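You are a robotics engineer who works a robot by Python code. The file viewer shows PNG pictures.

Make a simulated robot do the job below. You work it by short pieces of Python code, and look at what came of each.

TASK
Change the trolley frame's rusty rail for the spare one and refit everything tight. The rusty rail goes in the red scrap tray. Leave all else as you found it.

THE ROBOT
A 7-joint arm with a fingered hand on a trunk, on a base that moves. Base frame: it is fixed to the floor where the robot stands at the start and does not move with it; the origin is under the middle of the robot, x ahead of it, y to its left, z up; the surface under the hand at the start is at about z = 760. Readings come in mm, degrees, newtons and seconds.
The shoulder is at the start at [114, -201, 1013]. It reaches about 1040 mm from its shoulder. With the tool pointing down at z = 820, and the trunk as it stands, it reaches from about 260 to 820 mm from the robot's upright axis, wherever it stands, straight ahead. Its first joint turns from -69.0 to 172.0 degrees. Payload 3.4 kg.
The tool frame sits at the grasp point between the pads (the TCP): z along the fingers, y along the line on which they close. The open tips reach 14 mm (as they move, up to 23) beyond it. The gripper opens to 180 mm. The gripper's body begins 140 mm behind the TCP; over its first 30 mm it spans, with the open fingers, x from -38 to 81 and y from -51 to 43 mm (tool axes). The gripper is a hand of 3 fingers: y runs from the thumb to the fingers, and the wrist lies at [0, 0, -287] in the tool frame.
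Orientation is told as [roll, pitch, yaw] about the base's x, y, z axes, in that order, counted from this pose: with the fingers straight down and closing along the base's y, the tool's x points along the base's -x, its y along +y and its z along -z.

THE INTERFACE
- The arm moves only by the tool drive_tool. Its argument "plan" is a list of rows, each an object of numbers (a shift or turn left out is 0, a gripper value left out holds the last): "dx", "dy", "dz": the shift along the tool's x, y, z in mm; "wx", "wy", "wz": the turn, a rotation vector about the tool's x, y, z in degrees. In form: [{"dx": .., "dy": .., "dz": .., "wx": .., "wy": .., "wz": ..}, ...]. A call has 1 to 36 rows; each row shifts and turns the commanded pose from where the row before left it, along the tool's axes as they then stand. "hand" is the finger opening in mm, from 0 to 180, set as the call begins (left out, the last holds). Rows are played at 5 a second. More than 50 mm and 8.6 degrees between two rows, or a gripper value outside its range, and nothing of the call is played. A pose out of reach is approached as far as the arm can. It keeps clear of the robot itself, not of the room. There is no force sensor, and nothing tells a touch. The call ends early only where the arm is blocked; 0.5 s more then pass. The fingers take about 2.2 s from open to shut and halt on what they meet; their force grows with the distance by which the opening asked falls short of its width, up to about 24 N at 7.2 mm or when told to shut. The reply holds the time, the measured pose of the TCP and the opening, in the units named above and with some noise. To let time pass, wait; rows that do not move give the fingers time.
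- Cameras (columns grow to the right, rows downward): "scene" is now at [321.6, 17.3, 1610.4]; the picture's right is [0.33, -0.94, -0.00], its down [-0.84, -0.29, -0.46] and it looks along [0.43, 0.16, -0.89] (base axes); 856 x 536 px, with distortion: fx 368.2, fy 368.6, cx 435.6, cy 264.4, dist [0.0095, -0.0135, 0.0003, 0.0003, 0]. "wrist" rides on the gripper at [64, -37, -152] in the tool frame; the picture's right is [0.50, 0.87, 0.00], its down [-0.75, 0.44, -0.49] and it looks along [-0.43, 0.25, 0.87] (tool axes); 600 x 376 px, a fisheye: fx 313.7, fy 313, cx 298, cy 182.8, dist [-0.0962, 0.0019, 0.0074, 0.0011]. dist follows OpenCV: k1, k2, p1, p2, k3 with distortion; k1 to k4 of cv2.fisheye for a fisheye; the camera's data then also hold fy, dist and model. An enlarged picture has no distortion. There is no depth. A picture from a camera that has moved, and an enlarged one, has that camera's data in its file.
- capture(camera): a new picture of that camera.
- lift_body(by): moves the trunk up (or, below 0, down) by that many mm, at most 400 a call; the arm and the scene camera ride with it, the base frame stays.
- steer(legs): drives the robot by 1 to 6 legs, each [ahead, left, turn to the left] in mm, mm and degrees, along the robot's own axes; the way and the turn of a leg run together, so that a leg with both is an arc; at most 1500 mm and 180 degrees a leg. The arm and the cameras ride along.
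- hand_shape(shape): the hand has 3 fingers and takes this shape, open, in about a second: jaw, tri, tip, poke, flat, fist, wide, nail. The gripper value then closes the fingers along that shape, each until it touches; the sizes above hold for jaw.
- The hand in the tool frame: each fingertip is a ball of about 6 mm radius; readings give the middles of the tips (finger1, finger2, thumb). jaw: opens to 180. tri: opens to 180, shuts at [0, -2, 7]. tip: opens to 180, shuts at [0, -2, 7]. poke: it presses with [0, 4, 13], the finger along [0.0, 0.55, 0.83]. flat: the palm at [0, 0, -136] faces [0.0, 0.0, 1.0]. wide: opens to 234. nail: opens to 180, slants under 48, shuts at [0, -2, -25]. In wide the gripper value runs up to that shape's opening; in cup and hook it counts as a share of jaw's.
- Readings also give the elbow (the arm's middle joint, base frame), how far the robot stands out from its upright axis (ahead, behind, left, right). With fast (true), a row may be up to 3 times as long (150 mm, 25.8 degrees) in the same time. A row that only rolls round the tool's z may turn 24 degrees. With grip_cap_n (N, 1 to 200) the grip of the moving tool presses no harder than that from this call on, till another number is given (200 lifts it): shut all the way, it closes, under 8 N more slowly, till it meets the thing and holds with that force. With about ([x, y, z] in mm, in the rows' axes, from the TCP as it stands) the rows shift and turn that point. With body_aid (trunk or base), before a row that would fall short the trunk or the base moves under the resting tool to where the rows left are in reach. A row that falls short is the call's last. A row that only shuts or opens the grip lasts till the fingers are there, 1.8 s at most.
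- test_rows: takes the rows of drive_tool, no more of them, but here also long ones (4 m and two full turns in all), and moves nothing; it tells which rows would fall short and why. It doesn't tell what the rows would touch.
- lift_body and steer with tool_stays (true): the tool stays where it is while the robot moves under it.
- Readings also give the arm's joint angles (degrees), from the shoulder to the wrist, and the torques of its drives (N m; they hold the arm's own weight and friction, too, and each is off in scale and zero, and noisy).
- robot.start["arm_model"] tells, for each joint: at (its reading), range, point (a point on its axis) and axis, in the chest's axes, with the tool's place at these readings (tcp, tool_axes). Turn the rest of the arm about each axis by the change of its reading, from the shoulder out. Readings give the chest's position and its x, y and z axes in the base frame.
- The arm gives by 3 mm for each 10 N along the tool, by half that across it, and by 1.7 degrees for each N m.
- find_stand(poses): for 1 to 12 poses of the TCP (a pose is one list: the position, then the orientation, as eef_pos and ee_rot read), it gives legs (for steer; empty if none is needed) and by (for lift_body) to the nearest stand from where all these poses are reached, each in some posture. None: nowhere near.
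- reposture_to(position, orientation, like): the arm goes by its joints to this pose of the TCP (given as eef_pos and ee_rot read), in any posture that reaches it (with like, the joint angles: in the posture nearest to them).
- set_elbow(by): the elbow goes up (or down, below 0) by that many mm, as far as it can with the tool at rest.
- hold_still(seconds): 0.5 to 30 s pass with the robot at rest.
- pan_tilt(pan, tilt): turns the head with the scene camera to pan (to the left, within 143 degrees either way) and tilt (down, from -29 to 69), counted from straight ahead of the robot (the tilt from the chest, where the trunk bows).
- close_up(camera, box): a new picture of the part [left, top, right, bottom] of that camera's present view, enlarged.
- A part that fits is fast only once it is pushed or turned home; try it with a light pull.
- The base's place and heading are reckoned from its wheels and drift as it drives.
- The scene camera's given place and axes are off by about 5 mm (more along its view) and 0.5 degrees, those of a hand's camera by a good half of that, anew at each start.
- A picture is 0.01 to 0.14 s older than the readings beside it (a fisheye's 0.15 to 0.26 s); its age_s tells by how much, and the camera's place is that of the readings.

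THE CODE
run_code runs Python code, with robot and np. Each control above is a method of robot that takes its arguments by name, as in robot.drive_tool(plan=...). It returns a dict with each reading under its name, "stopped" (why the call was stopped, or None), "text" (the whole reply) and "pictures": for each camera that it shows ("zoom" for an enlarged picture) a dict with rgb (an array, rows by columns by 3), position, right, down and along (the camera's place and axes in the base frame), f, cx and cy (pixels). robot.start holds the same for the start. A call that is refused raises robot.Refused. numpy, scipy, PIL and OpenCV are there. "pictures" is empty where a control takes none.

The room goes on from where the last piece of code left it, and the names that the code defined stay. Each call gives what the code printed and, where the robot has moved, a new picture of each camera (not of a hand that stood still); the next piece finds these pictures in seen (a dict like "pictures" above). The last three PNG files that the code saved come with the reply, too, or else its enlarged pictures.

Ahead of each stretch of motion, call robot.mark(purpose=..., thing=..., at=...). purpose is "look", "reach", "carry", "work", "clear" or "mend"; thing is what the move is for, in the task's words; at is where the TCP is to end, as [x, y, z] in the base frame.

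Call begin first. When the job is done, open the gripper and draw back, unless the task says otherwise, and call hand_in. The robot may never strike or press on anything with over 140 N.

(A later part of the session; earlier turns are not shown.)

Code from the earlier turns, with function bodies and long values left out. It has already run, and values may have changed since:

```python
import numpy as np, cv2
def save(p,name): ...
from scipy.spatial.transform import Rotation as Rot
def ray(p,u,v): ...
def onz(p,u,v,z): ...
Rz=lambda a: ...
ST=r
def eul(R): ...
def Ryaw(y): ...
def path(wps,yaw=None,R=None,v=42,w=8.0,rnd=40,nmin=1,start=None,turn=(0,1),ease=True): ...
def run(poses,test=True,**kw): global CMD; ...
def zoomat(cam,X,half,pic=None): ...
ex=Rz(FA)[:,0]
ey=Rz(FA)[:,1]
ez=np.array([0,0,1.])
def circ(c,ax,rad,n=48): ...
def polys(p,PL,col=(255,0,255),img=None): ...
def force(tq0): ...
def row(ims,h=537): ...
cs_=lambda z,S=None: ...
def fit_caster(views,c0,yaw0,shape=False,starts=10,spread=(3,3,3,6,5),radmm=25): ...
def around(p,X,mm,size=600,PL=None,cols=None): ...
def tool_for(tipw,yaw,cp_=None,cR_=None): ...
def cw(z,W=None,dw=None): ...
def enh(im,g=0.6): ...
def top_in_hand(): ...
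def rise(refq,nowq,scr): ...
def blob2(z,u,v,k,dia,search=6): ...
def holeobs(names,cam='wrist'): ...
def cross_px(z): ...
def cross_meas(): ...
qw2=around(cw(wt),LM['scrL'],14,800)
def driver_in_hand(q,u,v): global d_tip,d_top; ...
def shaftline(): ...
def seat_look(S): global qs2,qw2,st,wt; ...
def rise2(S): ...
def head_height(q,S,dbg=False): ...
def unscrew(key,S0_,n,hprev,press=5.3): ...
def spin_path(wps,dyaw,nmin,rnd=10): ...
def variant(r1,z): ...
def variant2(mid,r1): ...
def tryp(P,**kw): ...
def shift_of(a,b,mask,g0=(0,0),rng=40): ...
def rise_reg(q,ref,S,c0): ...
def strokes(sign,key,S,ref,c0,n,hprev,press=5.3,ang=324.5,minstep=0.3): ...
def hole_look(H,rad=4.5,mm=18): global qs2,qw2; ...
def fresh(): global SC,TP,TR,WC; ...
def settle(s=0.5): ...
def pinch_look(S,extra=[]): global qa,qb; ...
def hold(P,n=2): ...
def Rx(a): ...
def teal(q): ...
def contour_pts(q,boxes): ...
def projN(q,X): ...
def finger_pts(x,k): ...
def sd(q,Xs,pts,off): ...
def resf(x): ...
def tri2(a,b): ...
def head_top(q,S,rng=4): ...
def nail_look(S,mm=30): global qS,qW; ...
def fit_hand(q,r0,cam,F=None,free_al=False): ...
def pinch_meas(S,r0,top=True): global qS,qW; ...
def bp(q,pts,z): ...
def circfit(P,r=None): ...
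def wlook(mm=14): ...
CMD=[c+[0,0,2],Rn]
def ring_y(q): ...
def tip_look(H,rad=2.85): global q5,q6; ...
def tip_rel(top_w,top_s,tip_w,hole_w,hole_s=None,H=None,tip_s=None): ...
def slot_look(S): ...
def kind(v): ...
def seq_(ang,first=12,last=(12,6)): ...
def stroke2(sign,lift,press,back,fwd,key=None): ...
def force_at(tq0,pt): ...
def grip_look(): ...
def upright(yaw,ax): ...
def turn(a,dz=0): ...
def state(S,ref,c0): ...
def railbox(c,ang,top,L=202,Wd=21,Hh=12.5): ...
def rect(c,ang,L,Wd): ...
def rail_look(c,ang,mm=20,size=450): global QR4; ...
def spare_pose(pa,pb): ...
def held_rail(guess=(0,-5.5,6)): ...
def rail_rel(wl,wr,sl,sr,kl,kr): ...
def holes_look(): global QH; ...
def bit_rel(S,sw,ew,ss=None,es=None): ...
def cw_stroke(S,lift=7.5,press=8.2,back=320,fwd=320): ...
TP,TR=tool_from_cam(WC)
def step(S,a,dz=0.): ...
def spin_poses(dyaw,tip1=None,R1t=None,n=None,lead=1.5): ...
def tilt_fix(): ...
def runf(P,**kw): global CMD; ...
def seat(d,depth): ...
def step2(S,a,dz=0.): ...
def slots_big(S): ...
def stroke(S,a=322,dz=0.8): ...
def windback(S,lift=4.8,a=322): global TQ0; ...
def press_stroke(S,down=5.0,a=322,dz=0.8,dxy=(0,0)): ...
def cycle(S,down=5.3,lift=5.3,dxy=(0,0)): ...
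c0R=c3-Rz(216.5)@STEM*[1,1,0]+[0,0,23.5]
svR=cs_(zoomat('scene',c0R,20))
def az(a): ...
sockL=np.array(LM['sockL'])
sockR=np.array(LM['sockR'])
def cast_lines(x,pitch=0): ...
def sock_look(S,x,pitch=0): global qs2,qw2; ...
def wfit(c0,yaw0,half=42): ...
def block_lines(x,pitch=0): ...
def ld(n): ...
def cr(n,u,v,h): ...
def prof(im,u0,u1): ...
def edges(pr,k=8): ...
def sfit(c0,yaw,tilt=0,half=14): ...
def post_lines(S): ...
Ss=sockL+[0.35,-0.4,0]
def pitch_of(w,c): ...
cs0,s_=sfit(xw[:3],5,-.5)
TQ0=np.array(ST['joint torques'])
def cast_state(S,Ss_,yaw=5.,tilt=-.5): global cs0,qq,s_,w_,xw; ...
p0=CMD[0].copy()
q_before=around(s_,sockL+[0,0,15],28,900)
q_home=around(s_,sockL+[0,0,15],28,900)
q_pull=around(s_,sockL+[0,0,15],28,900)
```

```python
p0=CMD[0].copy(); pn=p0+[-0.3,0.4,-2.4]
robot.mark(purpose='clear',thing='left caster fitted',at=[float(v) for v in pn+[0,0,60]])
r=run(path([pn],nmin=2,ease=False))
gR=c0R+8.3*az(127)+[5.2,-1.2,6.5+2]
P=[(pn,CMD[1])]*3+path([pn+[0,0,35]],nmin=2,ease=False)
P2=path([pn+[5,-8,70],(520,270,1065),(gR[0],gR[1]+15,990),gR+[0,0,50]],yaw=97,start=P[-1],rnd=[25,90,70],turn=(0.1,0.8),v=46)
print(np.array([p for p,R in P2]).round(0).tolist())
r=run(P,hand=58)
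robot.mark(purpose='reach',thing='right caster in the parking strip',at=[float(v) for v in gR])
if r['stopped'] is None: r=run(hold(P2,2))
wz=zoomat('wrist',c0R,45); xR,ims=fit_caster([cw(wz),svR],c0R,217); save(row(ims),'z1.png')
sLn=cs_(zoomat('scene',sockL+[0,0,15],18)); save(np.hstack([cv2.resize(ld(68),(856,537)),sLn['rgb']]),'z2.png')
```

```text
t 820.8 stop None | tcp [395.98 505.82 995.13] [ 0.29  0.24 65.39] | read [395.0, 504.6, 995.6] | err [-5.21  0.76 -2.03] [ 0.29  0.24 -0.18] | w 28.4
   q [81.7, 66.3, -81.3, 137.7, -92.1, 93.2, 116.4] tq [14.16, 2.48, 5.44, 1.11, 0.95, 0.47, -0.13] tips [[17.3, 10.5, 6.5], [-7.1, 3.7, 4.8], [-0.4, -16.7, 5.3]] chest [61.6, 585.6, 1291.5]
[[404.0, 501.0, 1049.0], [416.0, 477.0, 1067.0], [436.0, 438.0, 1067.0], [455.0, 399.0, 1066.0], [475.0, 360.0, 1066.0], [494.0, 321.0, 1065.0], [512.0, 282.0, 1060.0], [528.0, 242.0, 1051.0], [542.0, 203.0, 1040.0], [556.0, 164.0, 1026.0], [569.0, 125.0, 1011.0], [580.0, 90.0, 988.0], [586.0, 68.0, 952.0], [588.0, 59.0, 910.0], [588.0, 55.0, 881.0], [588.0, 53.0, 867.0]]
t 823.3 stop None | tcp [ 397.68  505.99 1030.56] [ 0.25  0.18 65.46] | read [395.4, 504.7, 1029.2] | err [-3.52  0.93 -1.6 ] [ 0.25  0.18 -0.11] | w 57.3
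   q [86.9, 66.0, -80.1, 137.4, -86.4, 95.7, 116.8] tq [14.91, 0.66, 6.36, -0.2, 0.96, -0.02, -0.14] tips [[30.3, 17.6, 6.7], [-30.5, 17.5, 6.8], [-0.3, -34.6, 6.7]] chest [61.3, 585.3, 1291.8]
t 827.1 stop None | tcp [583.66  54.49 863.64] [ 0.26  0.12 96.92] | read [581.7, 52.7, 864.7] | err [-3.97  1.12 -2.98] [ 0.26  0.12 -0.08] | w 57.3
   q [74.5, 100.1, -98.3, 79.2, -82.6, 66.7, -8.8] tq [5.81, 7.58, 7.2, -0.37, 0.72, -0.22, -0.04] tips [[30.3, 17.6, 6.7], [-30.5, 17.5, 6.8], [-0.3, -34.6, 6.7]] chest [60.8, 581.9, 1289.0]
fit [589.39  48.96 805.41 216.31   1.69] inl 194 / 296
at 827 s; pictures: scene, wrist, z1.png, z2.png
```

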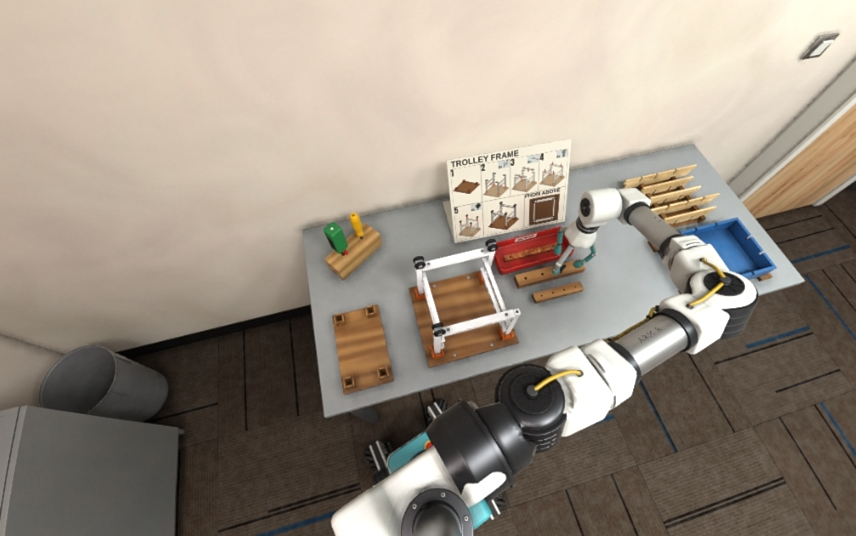

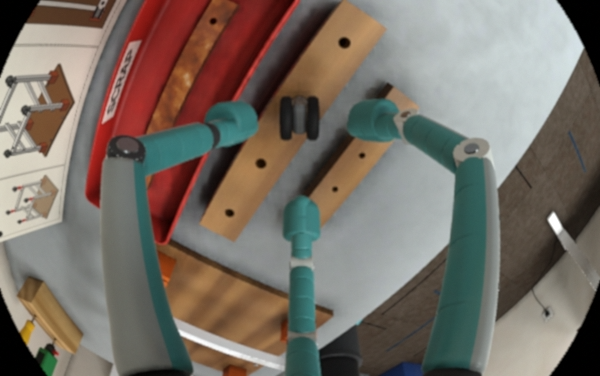

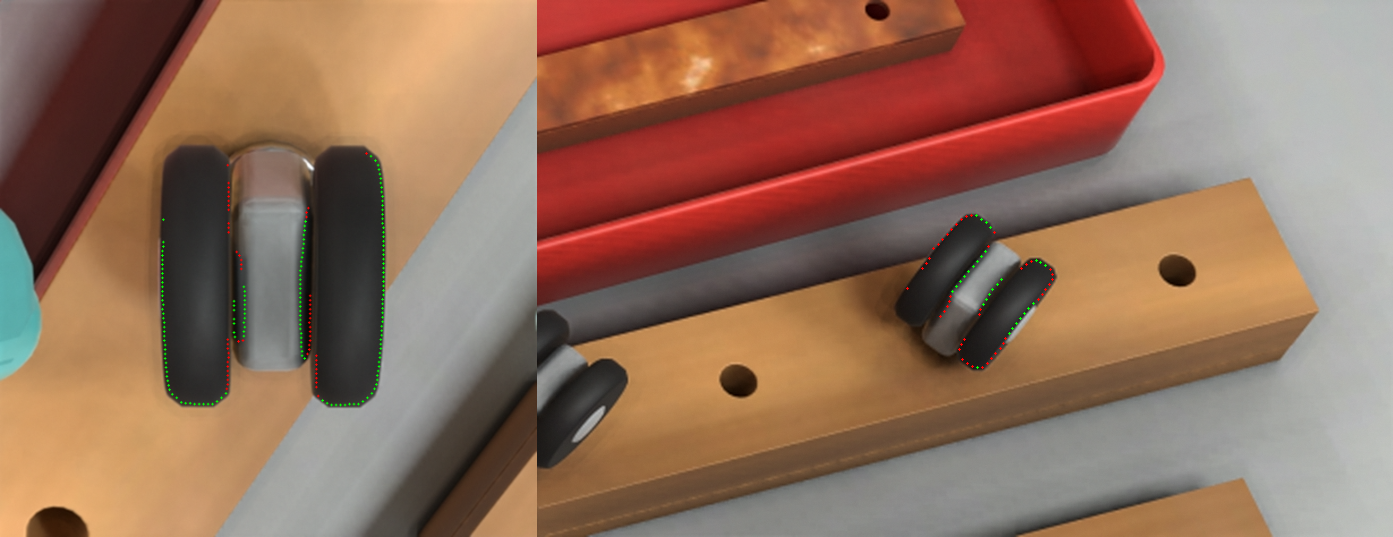

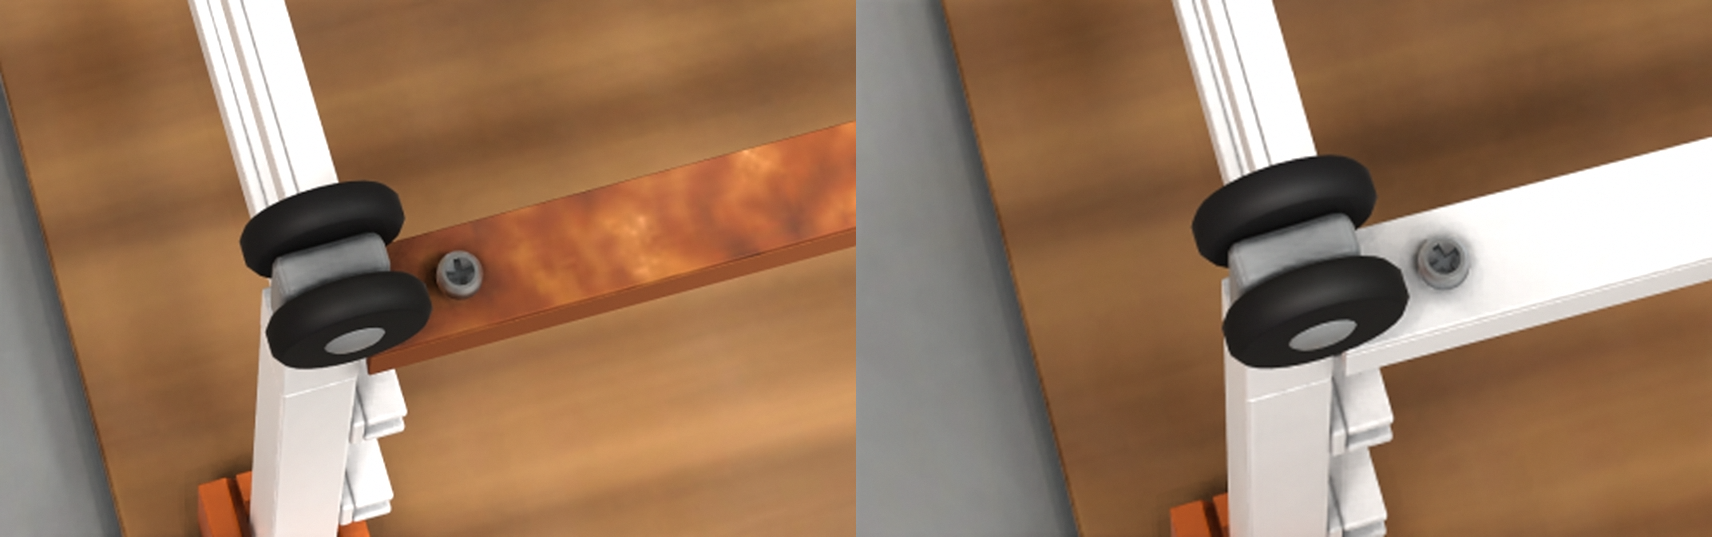

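```python
want=np.array([xR[0]+0.3,xR[1]-0.4,807.3])+8.3*az(126.3)+[0,0,6.0]; dlt=want-TP; print(dlt)
tg=CMD[0]+dlt
r=run(hold(path([tg+[0,0,28],tg],yaw=96.4,v=16,rnd=10),2))
wz=zoomat('wrist',xR[:3],42); x2,ims=fit_caster([cw(wz),svR],xR[:3],216.3); save(row(ims),'z1.png'); print(TR.T@(x2[:3]-TP))
REFR=cw(wz); print([edges(prof(wz['rgb'],*cc)) for cc in ((180,205),(290,315),(410,435))])
```

```text
[  1.11   0.75 -50.34]
t 829.0 stop None | tcp [582.56  54.86 814.12] [ 0.4   0.04 96.54] | read [581.7, 53.5, 814.3] | err [-6.18  0.74 -2.16] [0.4  0.04 0.14] | w 57.3
   q [70.9, 96.7, -103.0, 76.1, -79.1, 58.9, -9.5] tq [7.11, 9.17, 6.97, -0.7, 0.74, -0.14, -0.08] tips [[30.3, 17.6, 6.7], [-30.5, 17.5, 6.8], [-0.3, -34.6, 6.7]] chest [61.1, 581.9, 1289.0]
fit [588.13  48.23 806.16 216.23   1.27] inl 270 / 424
[ 7.22 -4.84  7.94]
[[(116.3, 4.0), (124.0, 4.0), (131.1, 4.0), (509.1, 10.0)], [(98.8, 5.0), (112.9, 5.0), (118.7, 5.0), (161.1, 5.0), (220.0, 3.0), (447.8, 4.0), (460.5, 6.0)], [(114.6, 5.0), (127.0, 5.0), (133.8, 8.0), (141.9, 13.0), (474.1, 3.0), (508.3, 11.0)]]
at 829 s; pictures: scene, wrist, z1.png
```

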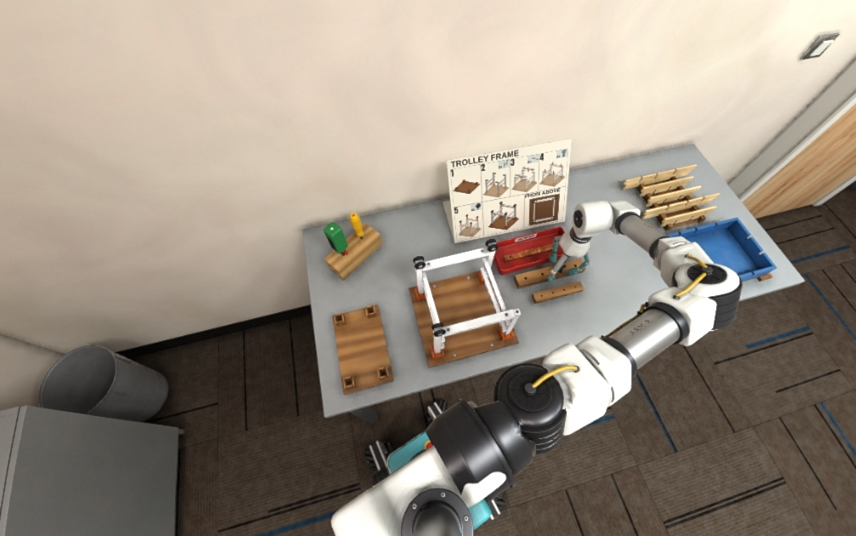

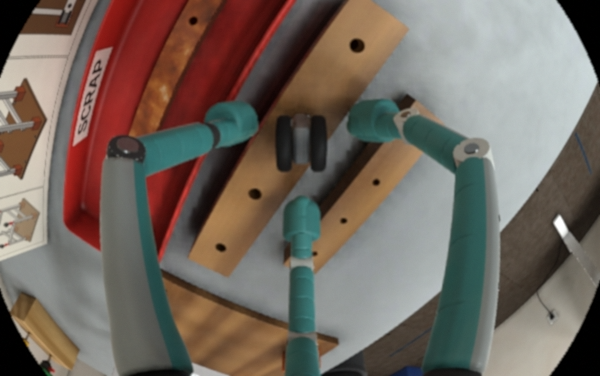

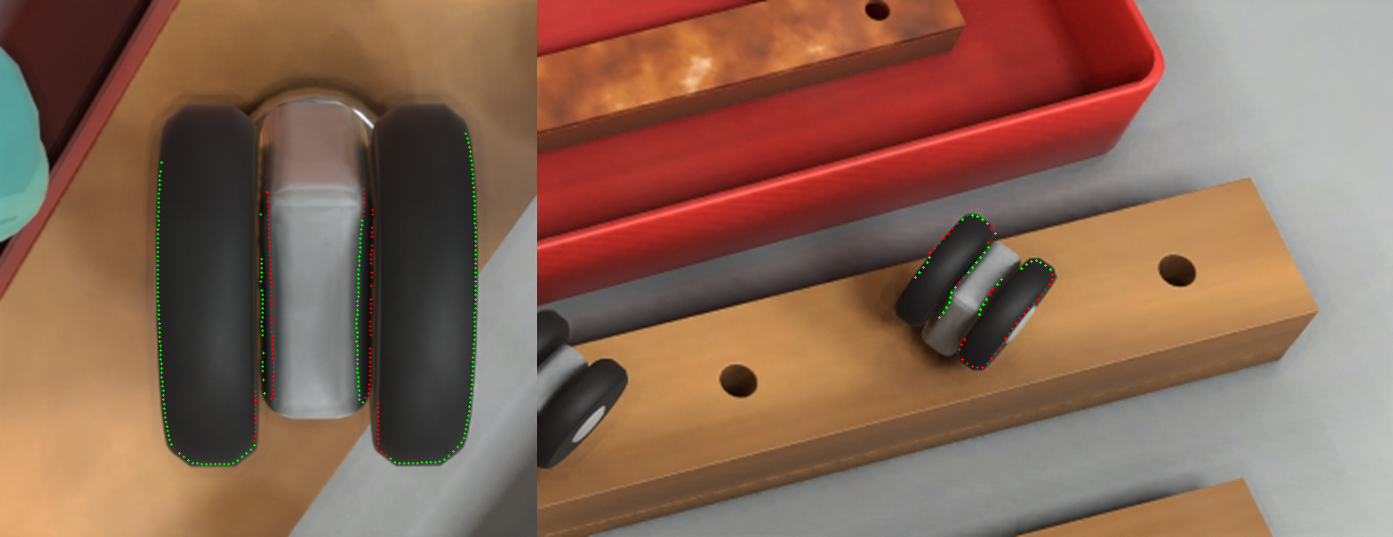

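```python
TQ0=np.array(ST['joint torques'])
pg=CMD[0]+CMD[1]@[-0.6,-1.0,0.7]
r=run([(pg,CMD[1])]*5,hand=20,grip_cap_n=200)
wz=zoomat('wrist',xR[:3],42); x2,ims=fit_caster([cw(wz)],x2[:3],216.3,starts=4,spread=(1,1,2,2,2)); save(np.hstack([REFR['rgb'],wz['rgb']]),'z1.png'); print(TR.T@(x2[:3]-TP),force(TQ0))
```

```text
t 830.5 stop None | tcp [583.57  56.52 814.76] [ 0.25 -0.   96.51] | read [582.6, 54.8, 814.5] | err [-6.1   1.69 -0.82] [ 0.25 -0.    0.11] | w 28.0
   q [70.9, 96.6, -102.9, 76.1, -79.2, 59.0, -9.3] tq [7.24, 8.9, 7.2, -0.17, 0.97, -0.01, -0.07] tips [[14.6, 11.7, 5.8], [-5.8, 4.8, 3.0], [0.0, -17.1, 6.3]] chest [61.2, 581.7, 1289.0]
fit [586.5   49.74 809.2  212.16   0.29] inl 127 / 177
[ 7.07 -2.16  5.56] [-0.4   0.9   0.76]
at 831 s; pictures: scene, wrist, z1.png
```

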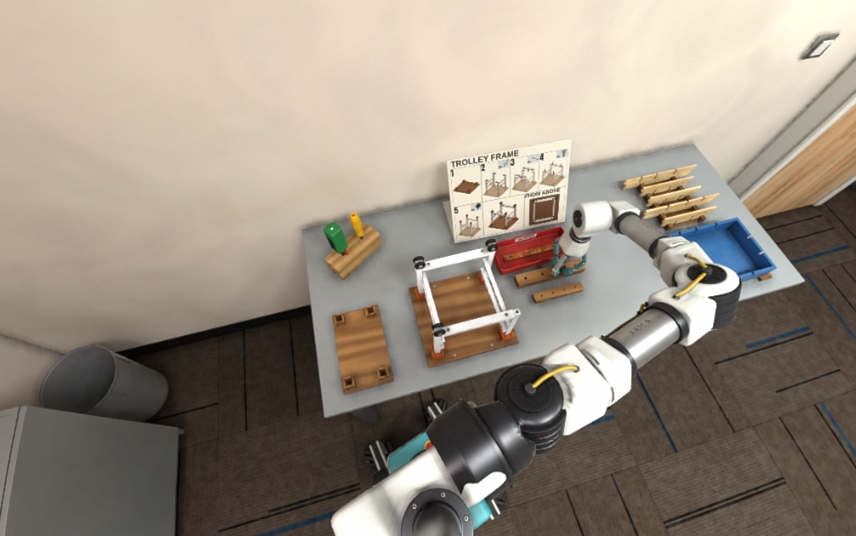

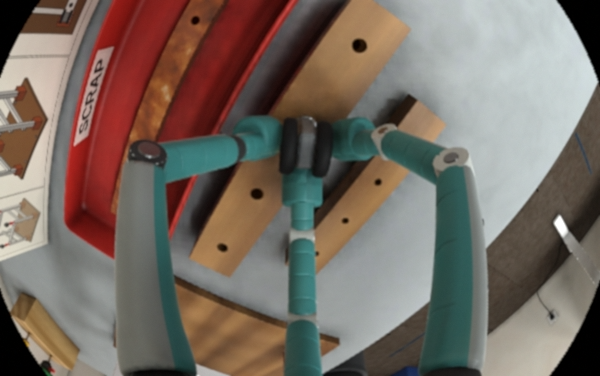

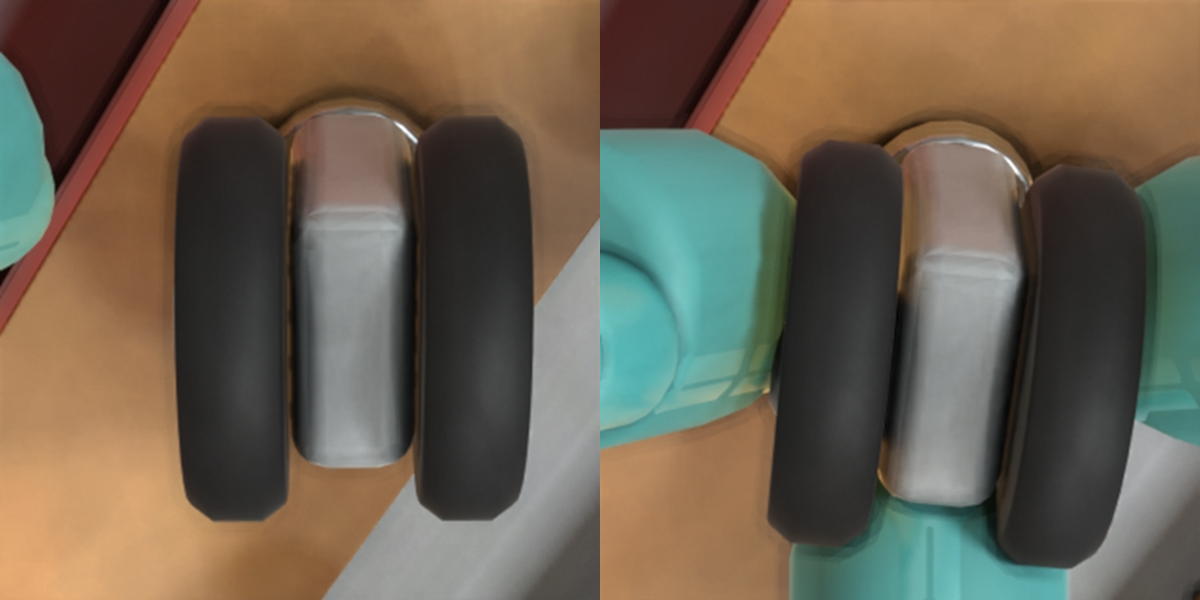

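```python
STEM=np.array([0,4.15,-38.5]); cast_p=np.array([7.4,-2.6,5.5]); cast_R=Ryaw(96.4).T@Rz(212.2)
hp,hR=tool_for(sockR+[4.5,-0.8,13+2.5],184.27); print(hp,eul(hR))
p0=CMD[0].copy()
P=path([p0+[0,0,26]],nmin=3,ease=False)
P2=path([p0+[0,0,130],(515,155,1060),(hp[0],hp[1],1068),hp],R=hR,start=P[-1],rnd=[70,70,30],turn=(0.15,0.85),v=46)
print(np.array([p for p,R in P2]).round(0).tolist())
robot.mark(purpose='carry',thing='right caster to its socket on the frame',at=[float(x) for x in hp])
r=run(hold(P+P2,2))
xw,w_,im=wfit(TP+TR@cast_p,184.27); print(TR.T@(xw[:3]-TP)); sock_look(sockR,xw); save(im,'z1.png')
```

```text
[ 416.51  293.25 1027.44] [ 0.    0.   68.47]
[[590.0, 55.0, 860.0], [589.0, 56.0, 895.0], [582.0, 65.0, 939.0], [568.0, 84.0, 977.0], [549.0, 110.0, 1008.0], [528.0, 138.0, 1036.0], [504.0, 171.0, 1054.0], [478.0, 207.0, 1063.0], [452.0, 243.0, 1065.0], [426.0, 280.0, 1065.0], [417.0, 293.0, 1042.0], [417.0, 293.0, 1027.0]]
t 835.4 stop None | tcp [ 410.41  296.85 1026.37] [ 0.14  0.19 68.46] | read [409.8, 295.3, 1026.5] | err [-6.1   3.6  -1.06] [ 0.14  0.19 -0.01] | w 27.7
   q [84.7, 110.2, -79.8, 134.8, -85.6, 91.9, 67.3] tq [2.96, 1.88, 6.53, -0.08, 0.86, -0.13, -0.09] tips [[16.2, 9.1, 5.6], [-5.7, 2.9, 4.2], [-0.5, -19.3, 5.9]] chest [60.9, 583.3, 1287.5]
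fit [ 411.63  289.34 1018.9   185.04    4.2 ] inl 218 / 254
[ 6.51 -3.92  7.49]
at 835 s; pictures: scene, wrist, z2.png, z1.png
```

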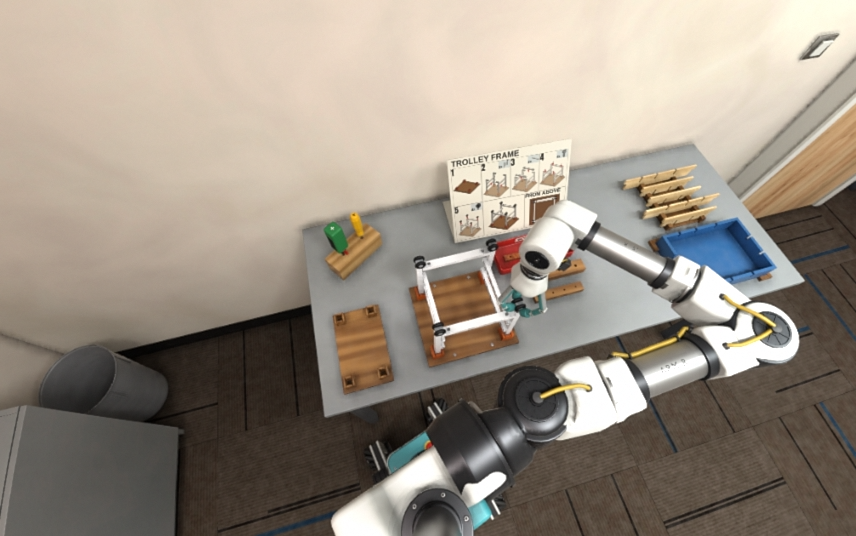

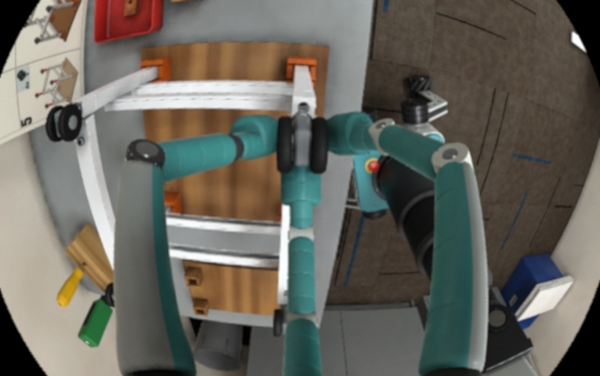

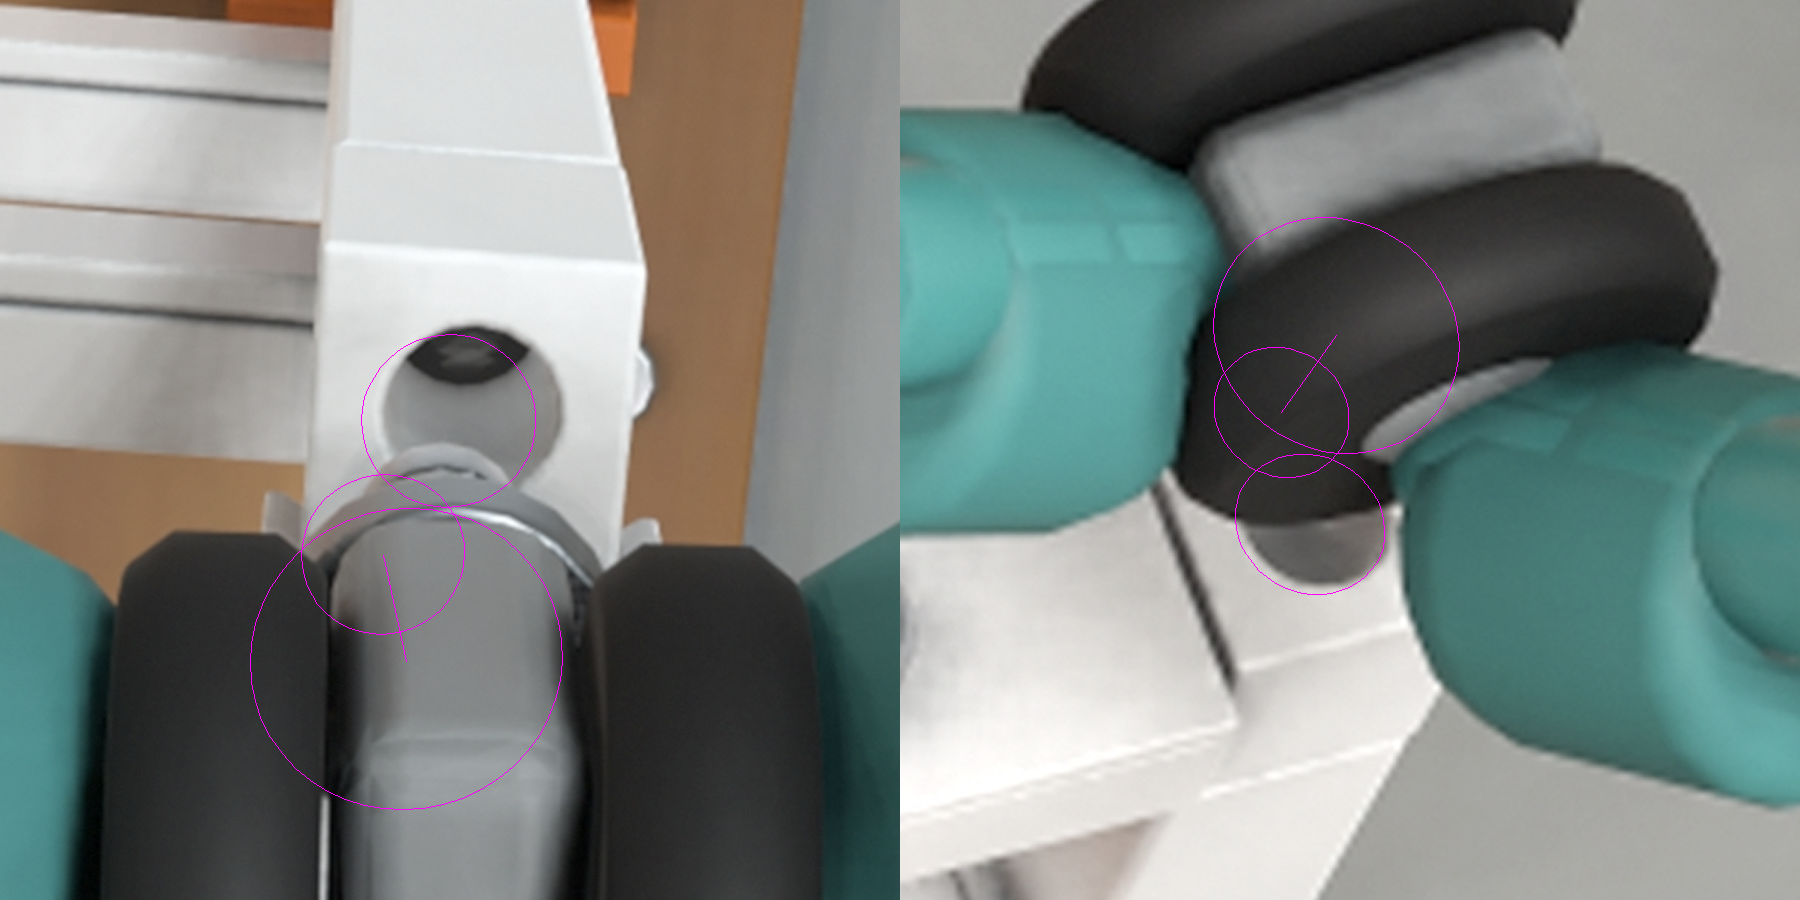

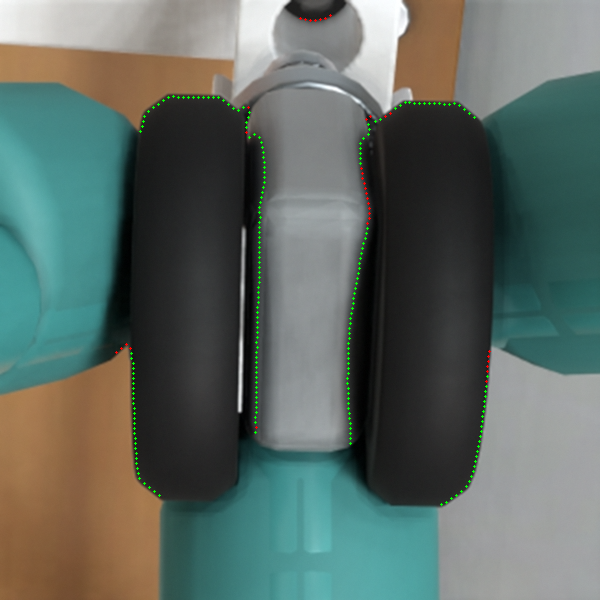

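```python
sw=onz(qw2,473,413,968); print('socket',sw)
q=w_; o,d1=ray(q,246,150); _,d2=ray(q,237,470); n=np.cross(d1,d2); n/=np.linalg.norm(n); n*=np.sign(n[0]); print('axle',n,'yaw',np.degrees(np.arctan2(n[1],n[0])),'roll',-np.degrees(np.arcsin(n[2])))
E=[edges(prof(w_['rgb'],*cc)) for cc in ((180,205),(290,315),(415,445))]; print(E)
def wheel_c(q,u0,v0,u1,v1,R=16.):
    o,a=ray(q,u0,v0); _,b=ray(q,u1,v1); m=(a+b)/np.linalg.norm(a+b); return o+m*R/np.sin(np.arccos(a@b)/2)
cc=(wheel_c(w_,194,96,186,500)+wheel_c(w_,432,102,424,505))/2; print('centre',cc,'in hand',TR.T@(cc-TP))
for z in (cc[2]-38.5,):
    tp_=onz(qw2,443,525,z); print('tip',tp_,'tip-socket',Rz(-4.27)@(tp_-sw),'tip-centre',Rz(-4.27)@(tp_-cc))
cs0,s_=sfit(cc,184.3,0); SsR=sockR+[0.35,-0.4,0]; print('scene centre-socket',Rz(-4.27)@(cs0-SsR),'wrist',Rz(-4.27)@(cc-sw))
```

```text
socket [410.91 281.45 968.  ]
axle [0.99 0.11 0.  ] yaw 6.512747112879603 roll -0.2281806764085102
[[(57.2, 25.0), (94.0, 35.0), (500.4, 5.0), (511.7, 7.0), (516.3, 4.0)], [(2.4, 6.0), (8.7, 6.0), (19.4, 21.0), (49.5, 6.0), (53.5, 8.0), (60.5, 12.0), (64.6, 22.0), (79.0, 13.0), (82.6, 22.0), (86.1, 26.0), (193.9, 5.0), (198.2, 6.0), (207.1, 6.0), (439.9, 5.0), (450.9, 23.0), (461.5, 13.0), (552.0, 5.0), (571.0, 4.0)], [(100.5, 33.0), (506.0, 36.0), (517.2, 3.0)]]
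centre [ 411.23  289.13 1019.2 ] in hand [ 6.85 -3.62  7.19]
tip [412.23 283.51 980.7 ] tip-socket [ 1.47  1.96 12.7 ] tip-centre [  0.58  -5.67 -38.5 ]
scene fit [413.11 288.8 ] 100 139
scene centre-socket [ 1.27  7.05 51.26] wrist [ 0.89  7.63 51.2 ]
at 835 s; pictures: 2637_zoom.png
```

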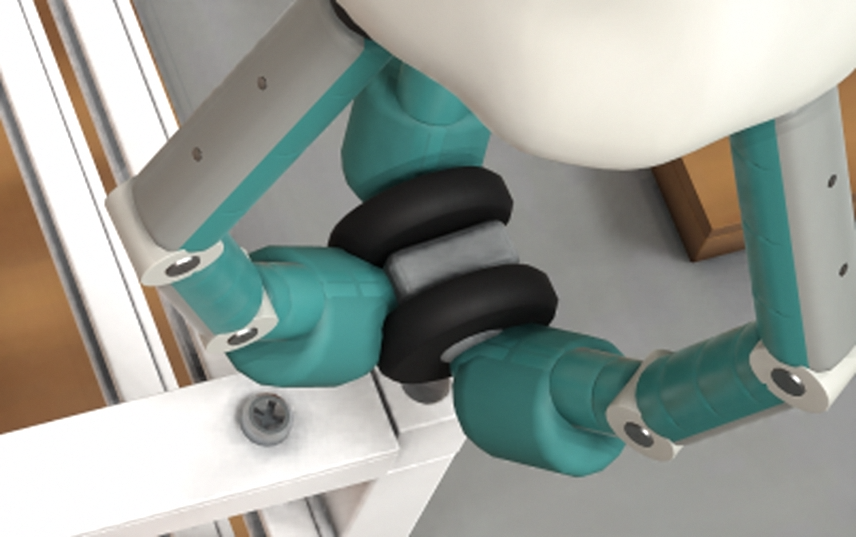

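```python
ctip=TR.T@(tp_-TP); p0,Ra=CMD; t0=p0+Ra@ctip
Rn=Rz(-1.8)@Rot.from_rotvec(np.radians(2.0)*ex).as_matrix()@Ra
t1=t0-(tp_-sw)*[1,1,0]-[0,0,9.5]
P=[(t0+(t1-t0)*f-Ra@Rot.from_rotvec(Rot.from_matrix(Ra.T@Rn).as_rotvec()*f).as_matrix()@ctip,Ra@Rot.from_rotvec(Rot.from_matrix(Ra.T@Rn).as_rotvec()*f).as_matrix()) for f in (.35,.7,1)]
r=run(hold(P,2)); TQ0=np.array(ST['joint torques'])
cast_p=TR.T@(cc-TP)*0+np.array([6.85,-3.62,7.19])
def tip_look(S):
    global qw2,qs2,w_
    qw2=around(cw(zoomat('wrist',S,20)),S+[0,0,2],14,900); qs2=around(cs_(zoomat('scene',S+[0,0,12],14)),S+[0,0,12],26,900); w_=cw(zoomat('wrist',TP+TR@cast_p,42))
    tp=TP+TR@ctip; print('model tip',tp)
    save(np.hstack([polys(qw2,[circ(S,ez,4.35),circ(tp,ez,4.0)],img=enh(qw2['rgb'],.8)),polys(qs2,post_lines(SsR),img=enh(qs2['rgb'],.8))]),'z2.png')
tip_look(sockR)
```

```text
t 837.1 stop None | tcp [ 409.52  290.02 1017.28] [ 0.79 -1.69 66.62] | read [407.9, 290.4, 1017.8] | err [-6.15  0.38 -1.09] [-0.08  0.11 -0.03] | w 27.7
   q [84.3, 113.2, -81.9, 134.3, -85.7, 88.4, 65.5] tq [2.8, 2.14, 6.58, 0.22, 0.88, -0.12, -0.1] tips [[16.2, 9.1, 5.6], [-5.7, 2.9, 4.2], [-0.5, -19.3, 5.9]] chest [60.7, 583.3, 1287.5]
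model tip [411.04 278.23 971.17]
at 837 s; pictures: scene, wrist, z2.png
```

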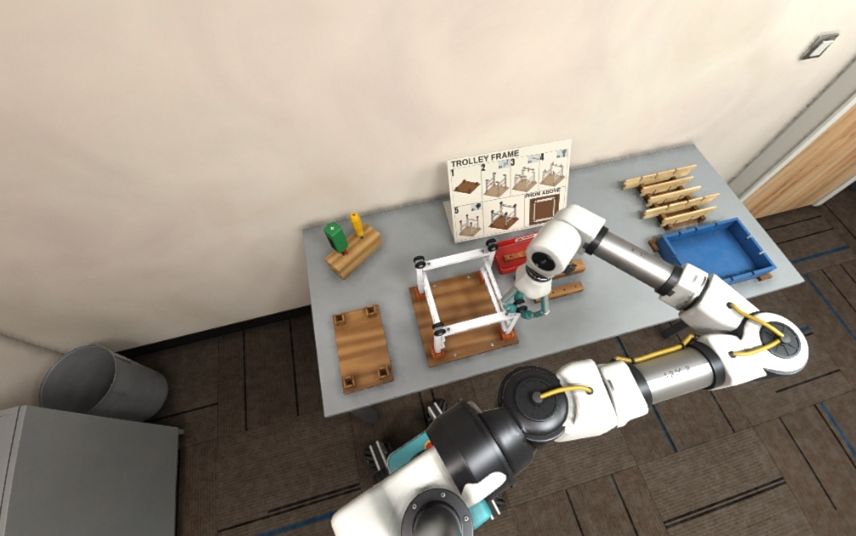

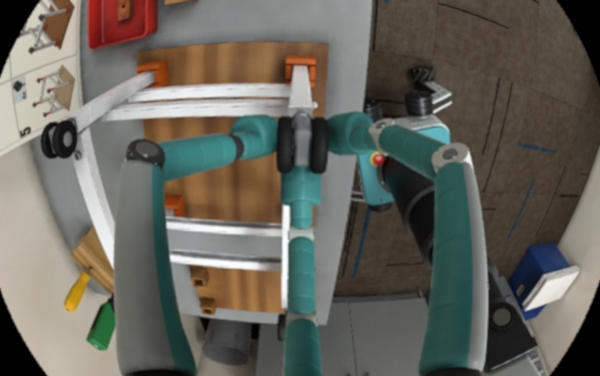

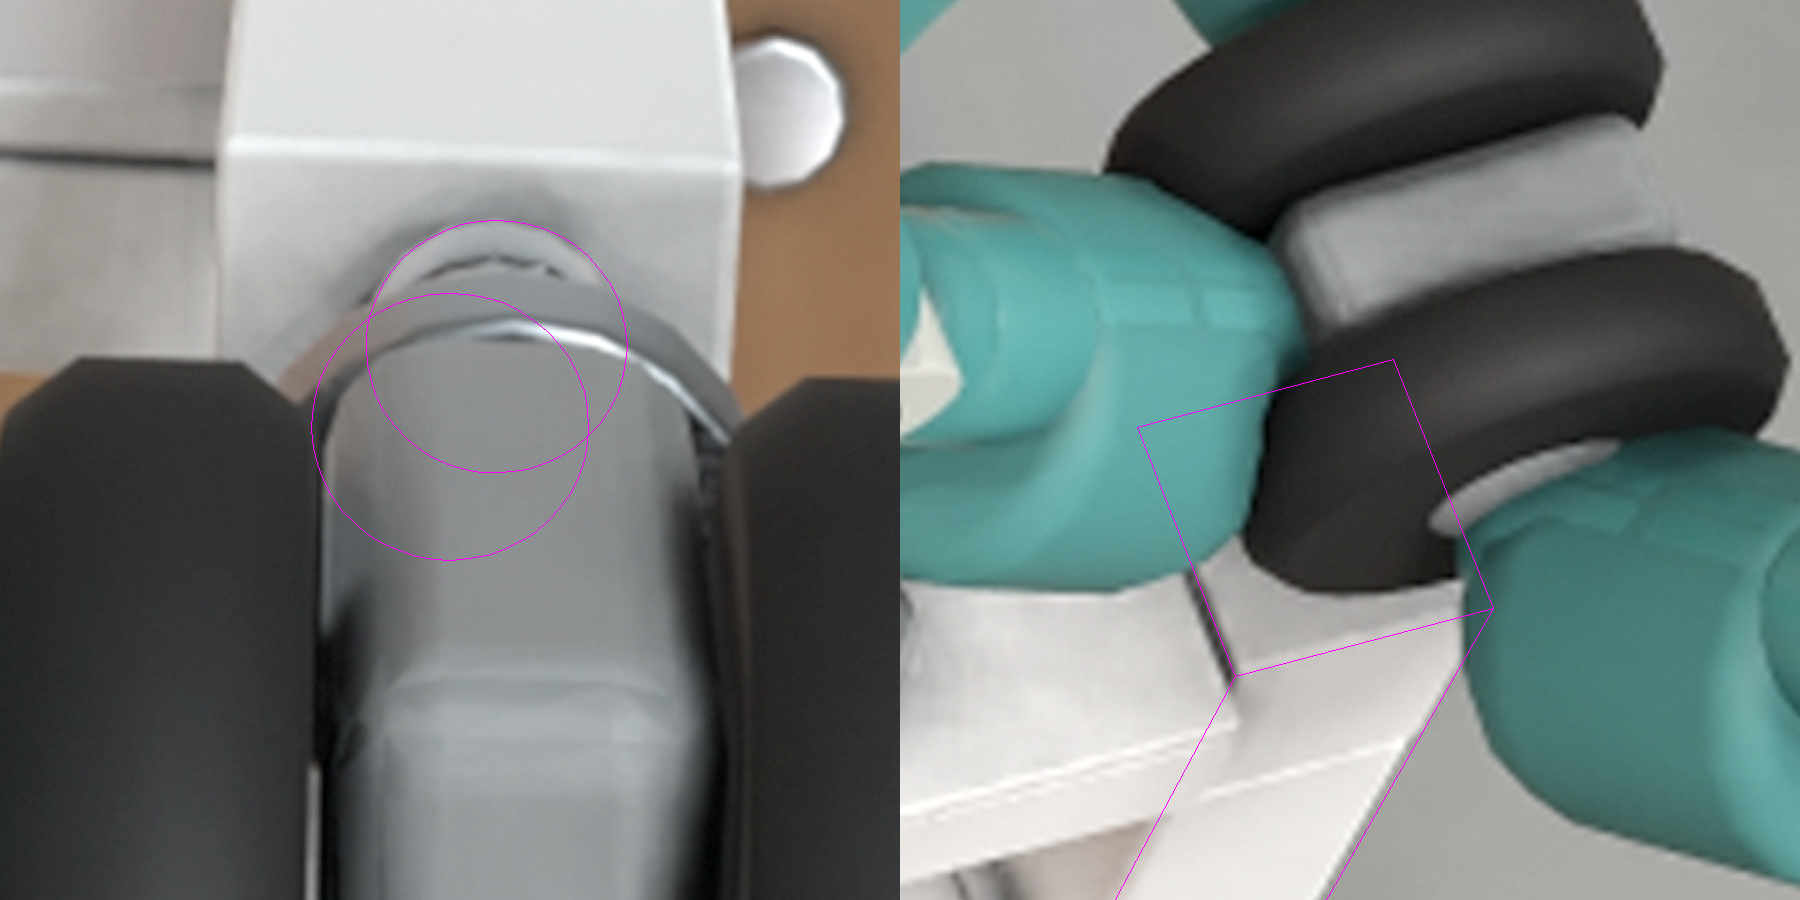

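```python
a=onz(qw2,226,138,968); b=onz(qw2,741,162,968); print(np.linalg.norm(a-b),np.degrees(np.arctan2(*(a-b)[1::-1])))
sw=(a+b)/2+8*ey; tp=TP+TR@ctip; print('socket',sw,'tip-socket',Rz(-4.27)@(tp-sw))
cs0,s_=sfit(TP+TR@cast_p,184.3,0); print('scene centre-socket',Rz(-4.27)@(cs0-SsR),'wrist',Rz(-4.27)@(TP+TR@cast_p-sw))
```

```text
15.812118644848777 4.060763001416913
socket [411.46 281.09 968.  ] tip-socket [-0.64 -2.82  3.17]
scene fit [411.09 283.44] 108 140
scene centre-socket [-1.15  1.86 41.91] wrist [-1.23  1.54 41.84]
at 837 s; pictures: 2646_zoom.png
```

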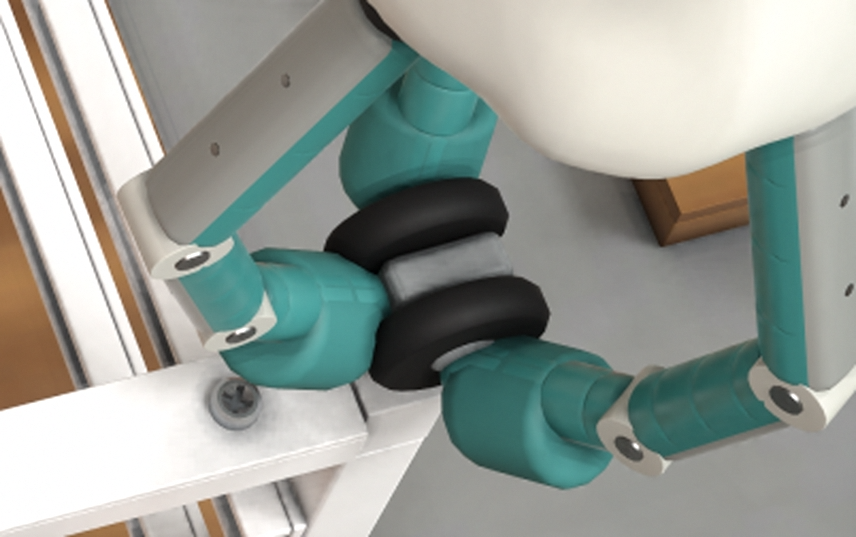

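```python
p0=CMD[0].copy(); mv=0.65*ex+2.75*ey
r=run(hold(path([p0+mv+[0,0,-1.5]],nmin=2,ease=False),2)); tip_look(sockR); print('F',force_at(TQ0,sockR)[0])
```

```text
t 838.5 stop None | tcp [ 410.88  293.76 1015.44] [ 0.77 -1.68 66.61] | read [408.9, 293.5, 1014.8] | err [-5.23  1.32 -1.43] [-0.1   0.12 -0.05] | w 27.8
   q [84.2, 112.6, -82.0, 134.4, -85.9, 88.3, 66.2] tq [2.72, 2.7, 6.51, 0.08, 0.89, -0.14, -0.12] tips [[16.0, 9.9, 6.3], [-5.7, 2.9, 4.2], [-0.5, -19.3, 5.9]] chest [60.8, 583.3, 1287.5]
model tip [412.41 281.94 969.34]
F [ 0.02  0.01 -0.09]
at 839 s; pictures: scene, wrist, z2.png
```

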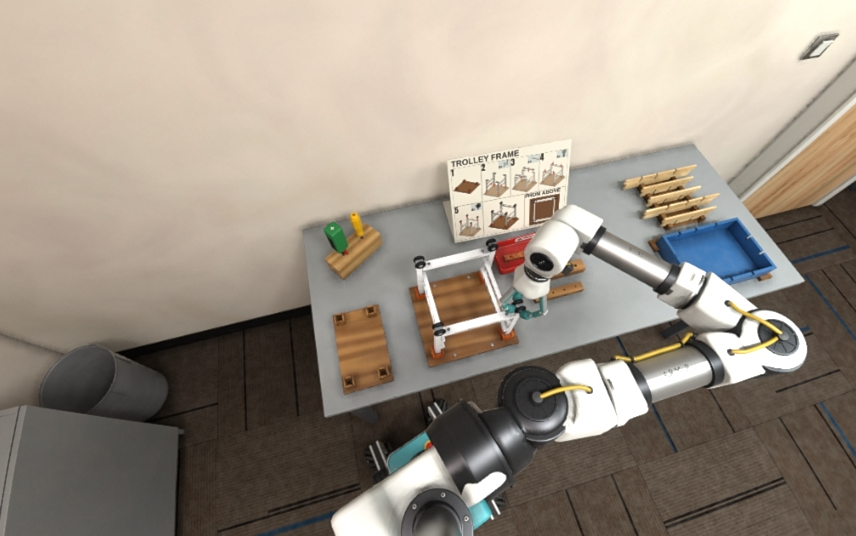

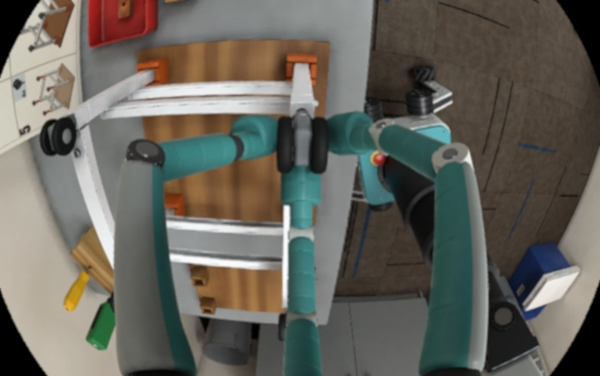

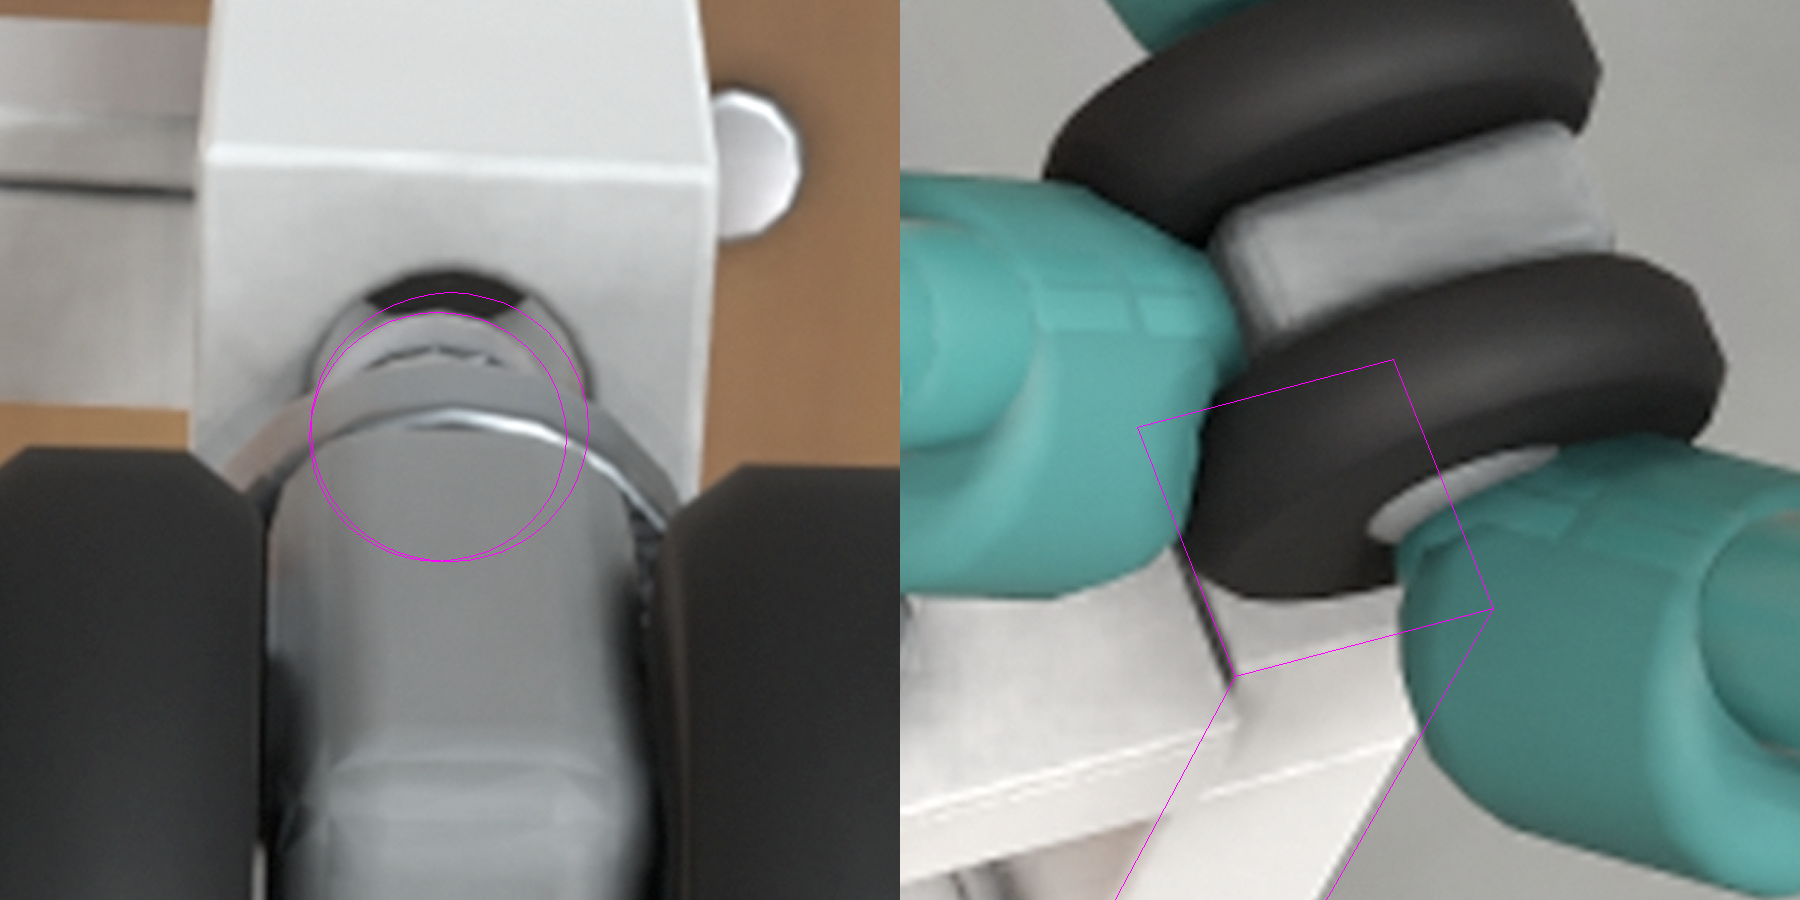

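```python
p0=CMD[0].copy(); mv=-0.3*ex-0.5*ey
robot.mark(purpose='carry',thing='right caster into its socket',at=[float(v) for v in p0+mv+[0,0,-15]])
r=run(hold(path([p0+mv+[0,0,-0.5],p0+mv+[0,0,-6.5]],v=2.2,rnd=.3,ease=False),2)); tip_look(sockR); print('F',force_at(TQ0,sockR)[0])
```

```text
t 840.4 stop None | tcp [ 409.98  292.42 1008.79] [ 0.81 -1.6  66.63] | read [407.9, 291.5, 1010.1] | err [-5.87  0.51 -1.59] [-0.06  0.2  -0.03] | w 27.4
   q [83.7, 112.9, -82.8, 134.4, -86.5, 87.2, 65.9] tq [2.58, 3.09, 6.38, 0.07, 0.74, -0.04, -0.07] tips [[16.4, 9.8, 6.4], [-5.7, 2.9, 4.2], [-0.5, -19.3, 5.9]] chest [60.7, 583.5, 1287.5]
model tip [411.46 280.57 962.69]
F [ 0.01 -0.45 -0.61]
at 840 s; pictures: scene, wrist, z2.png
```

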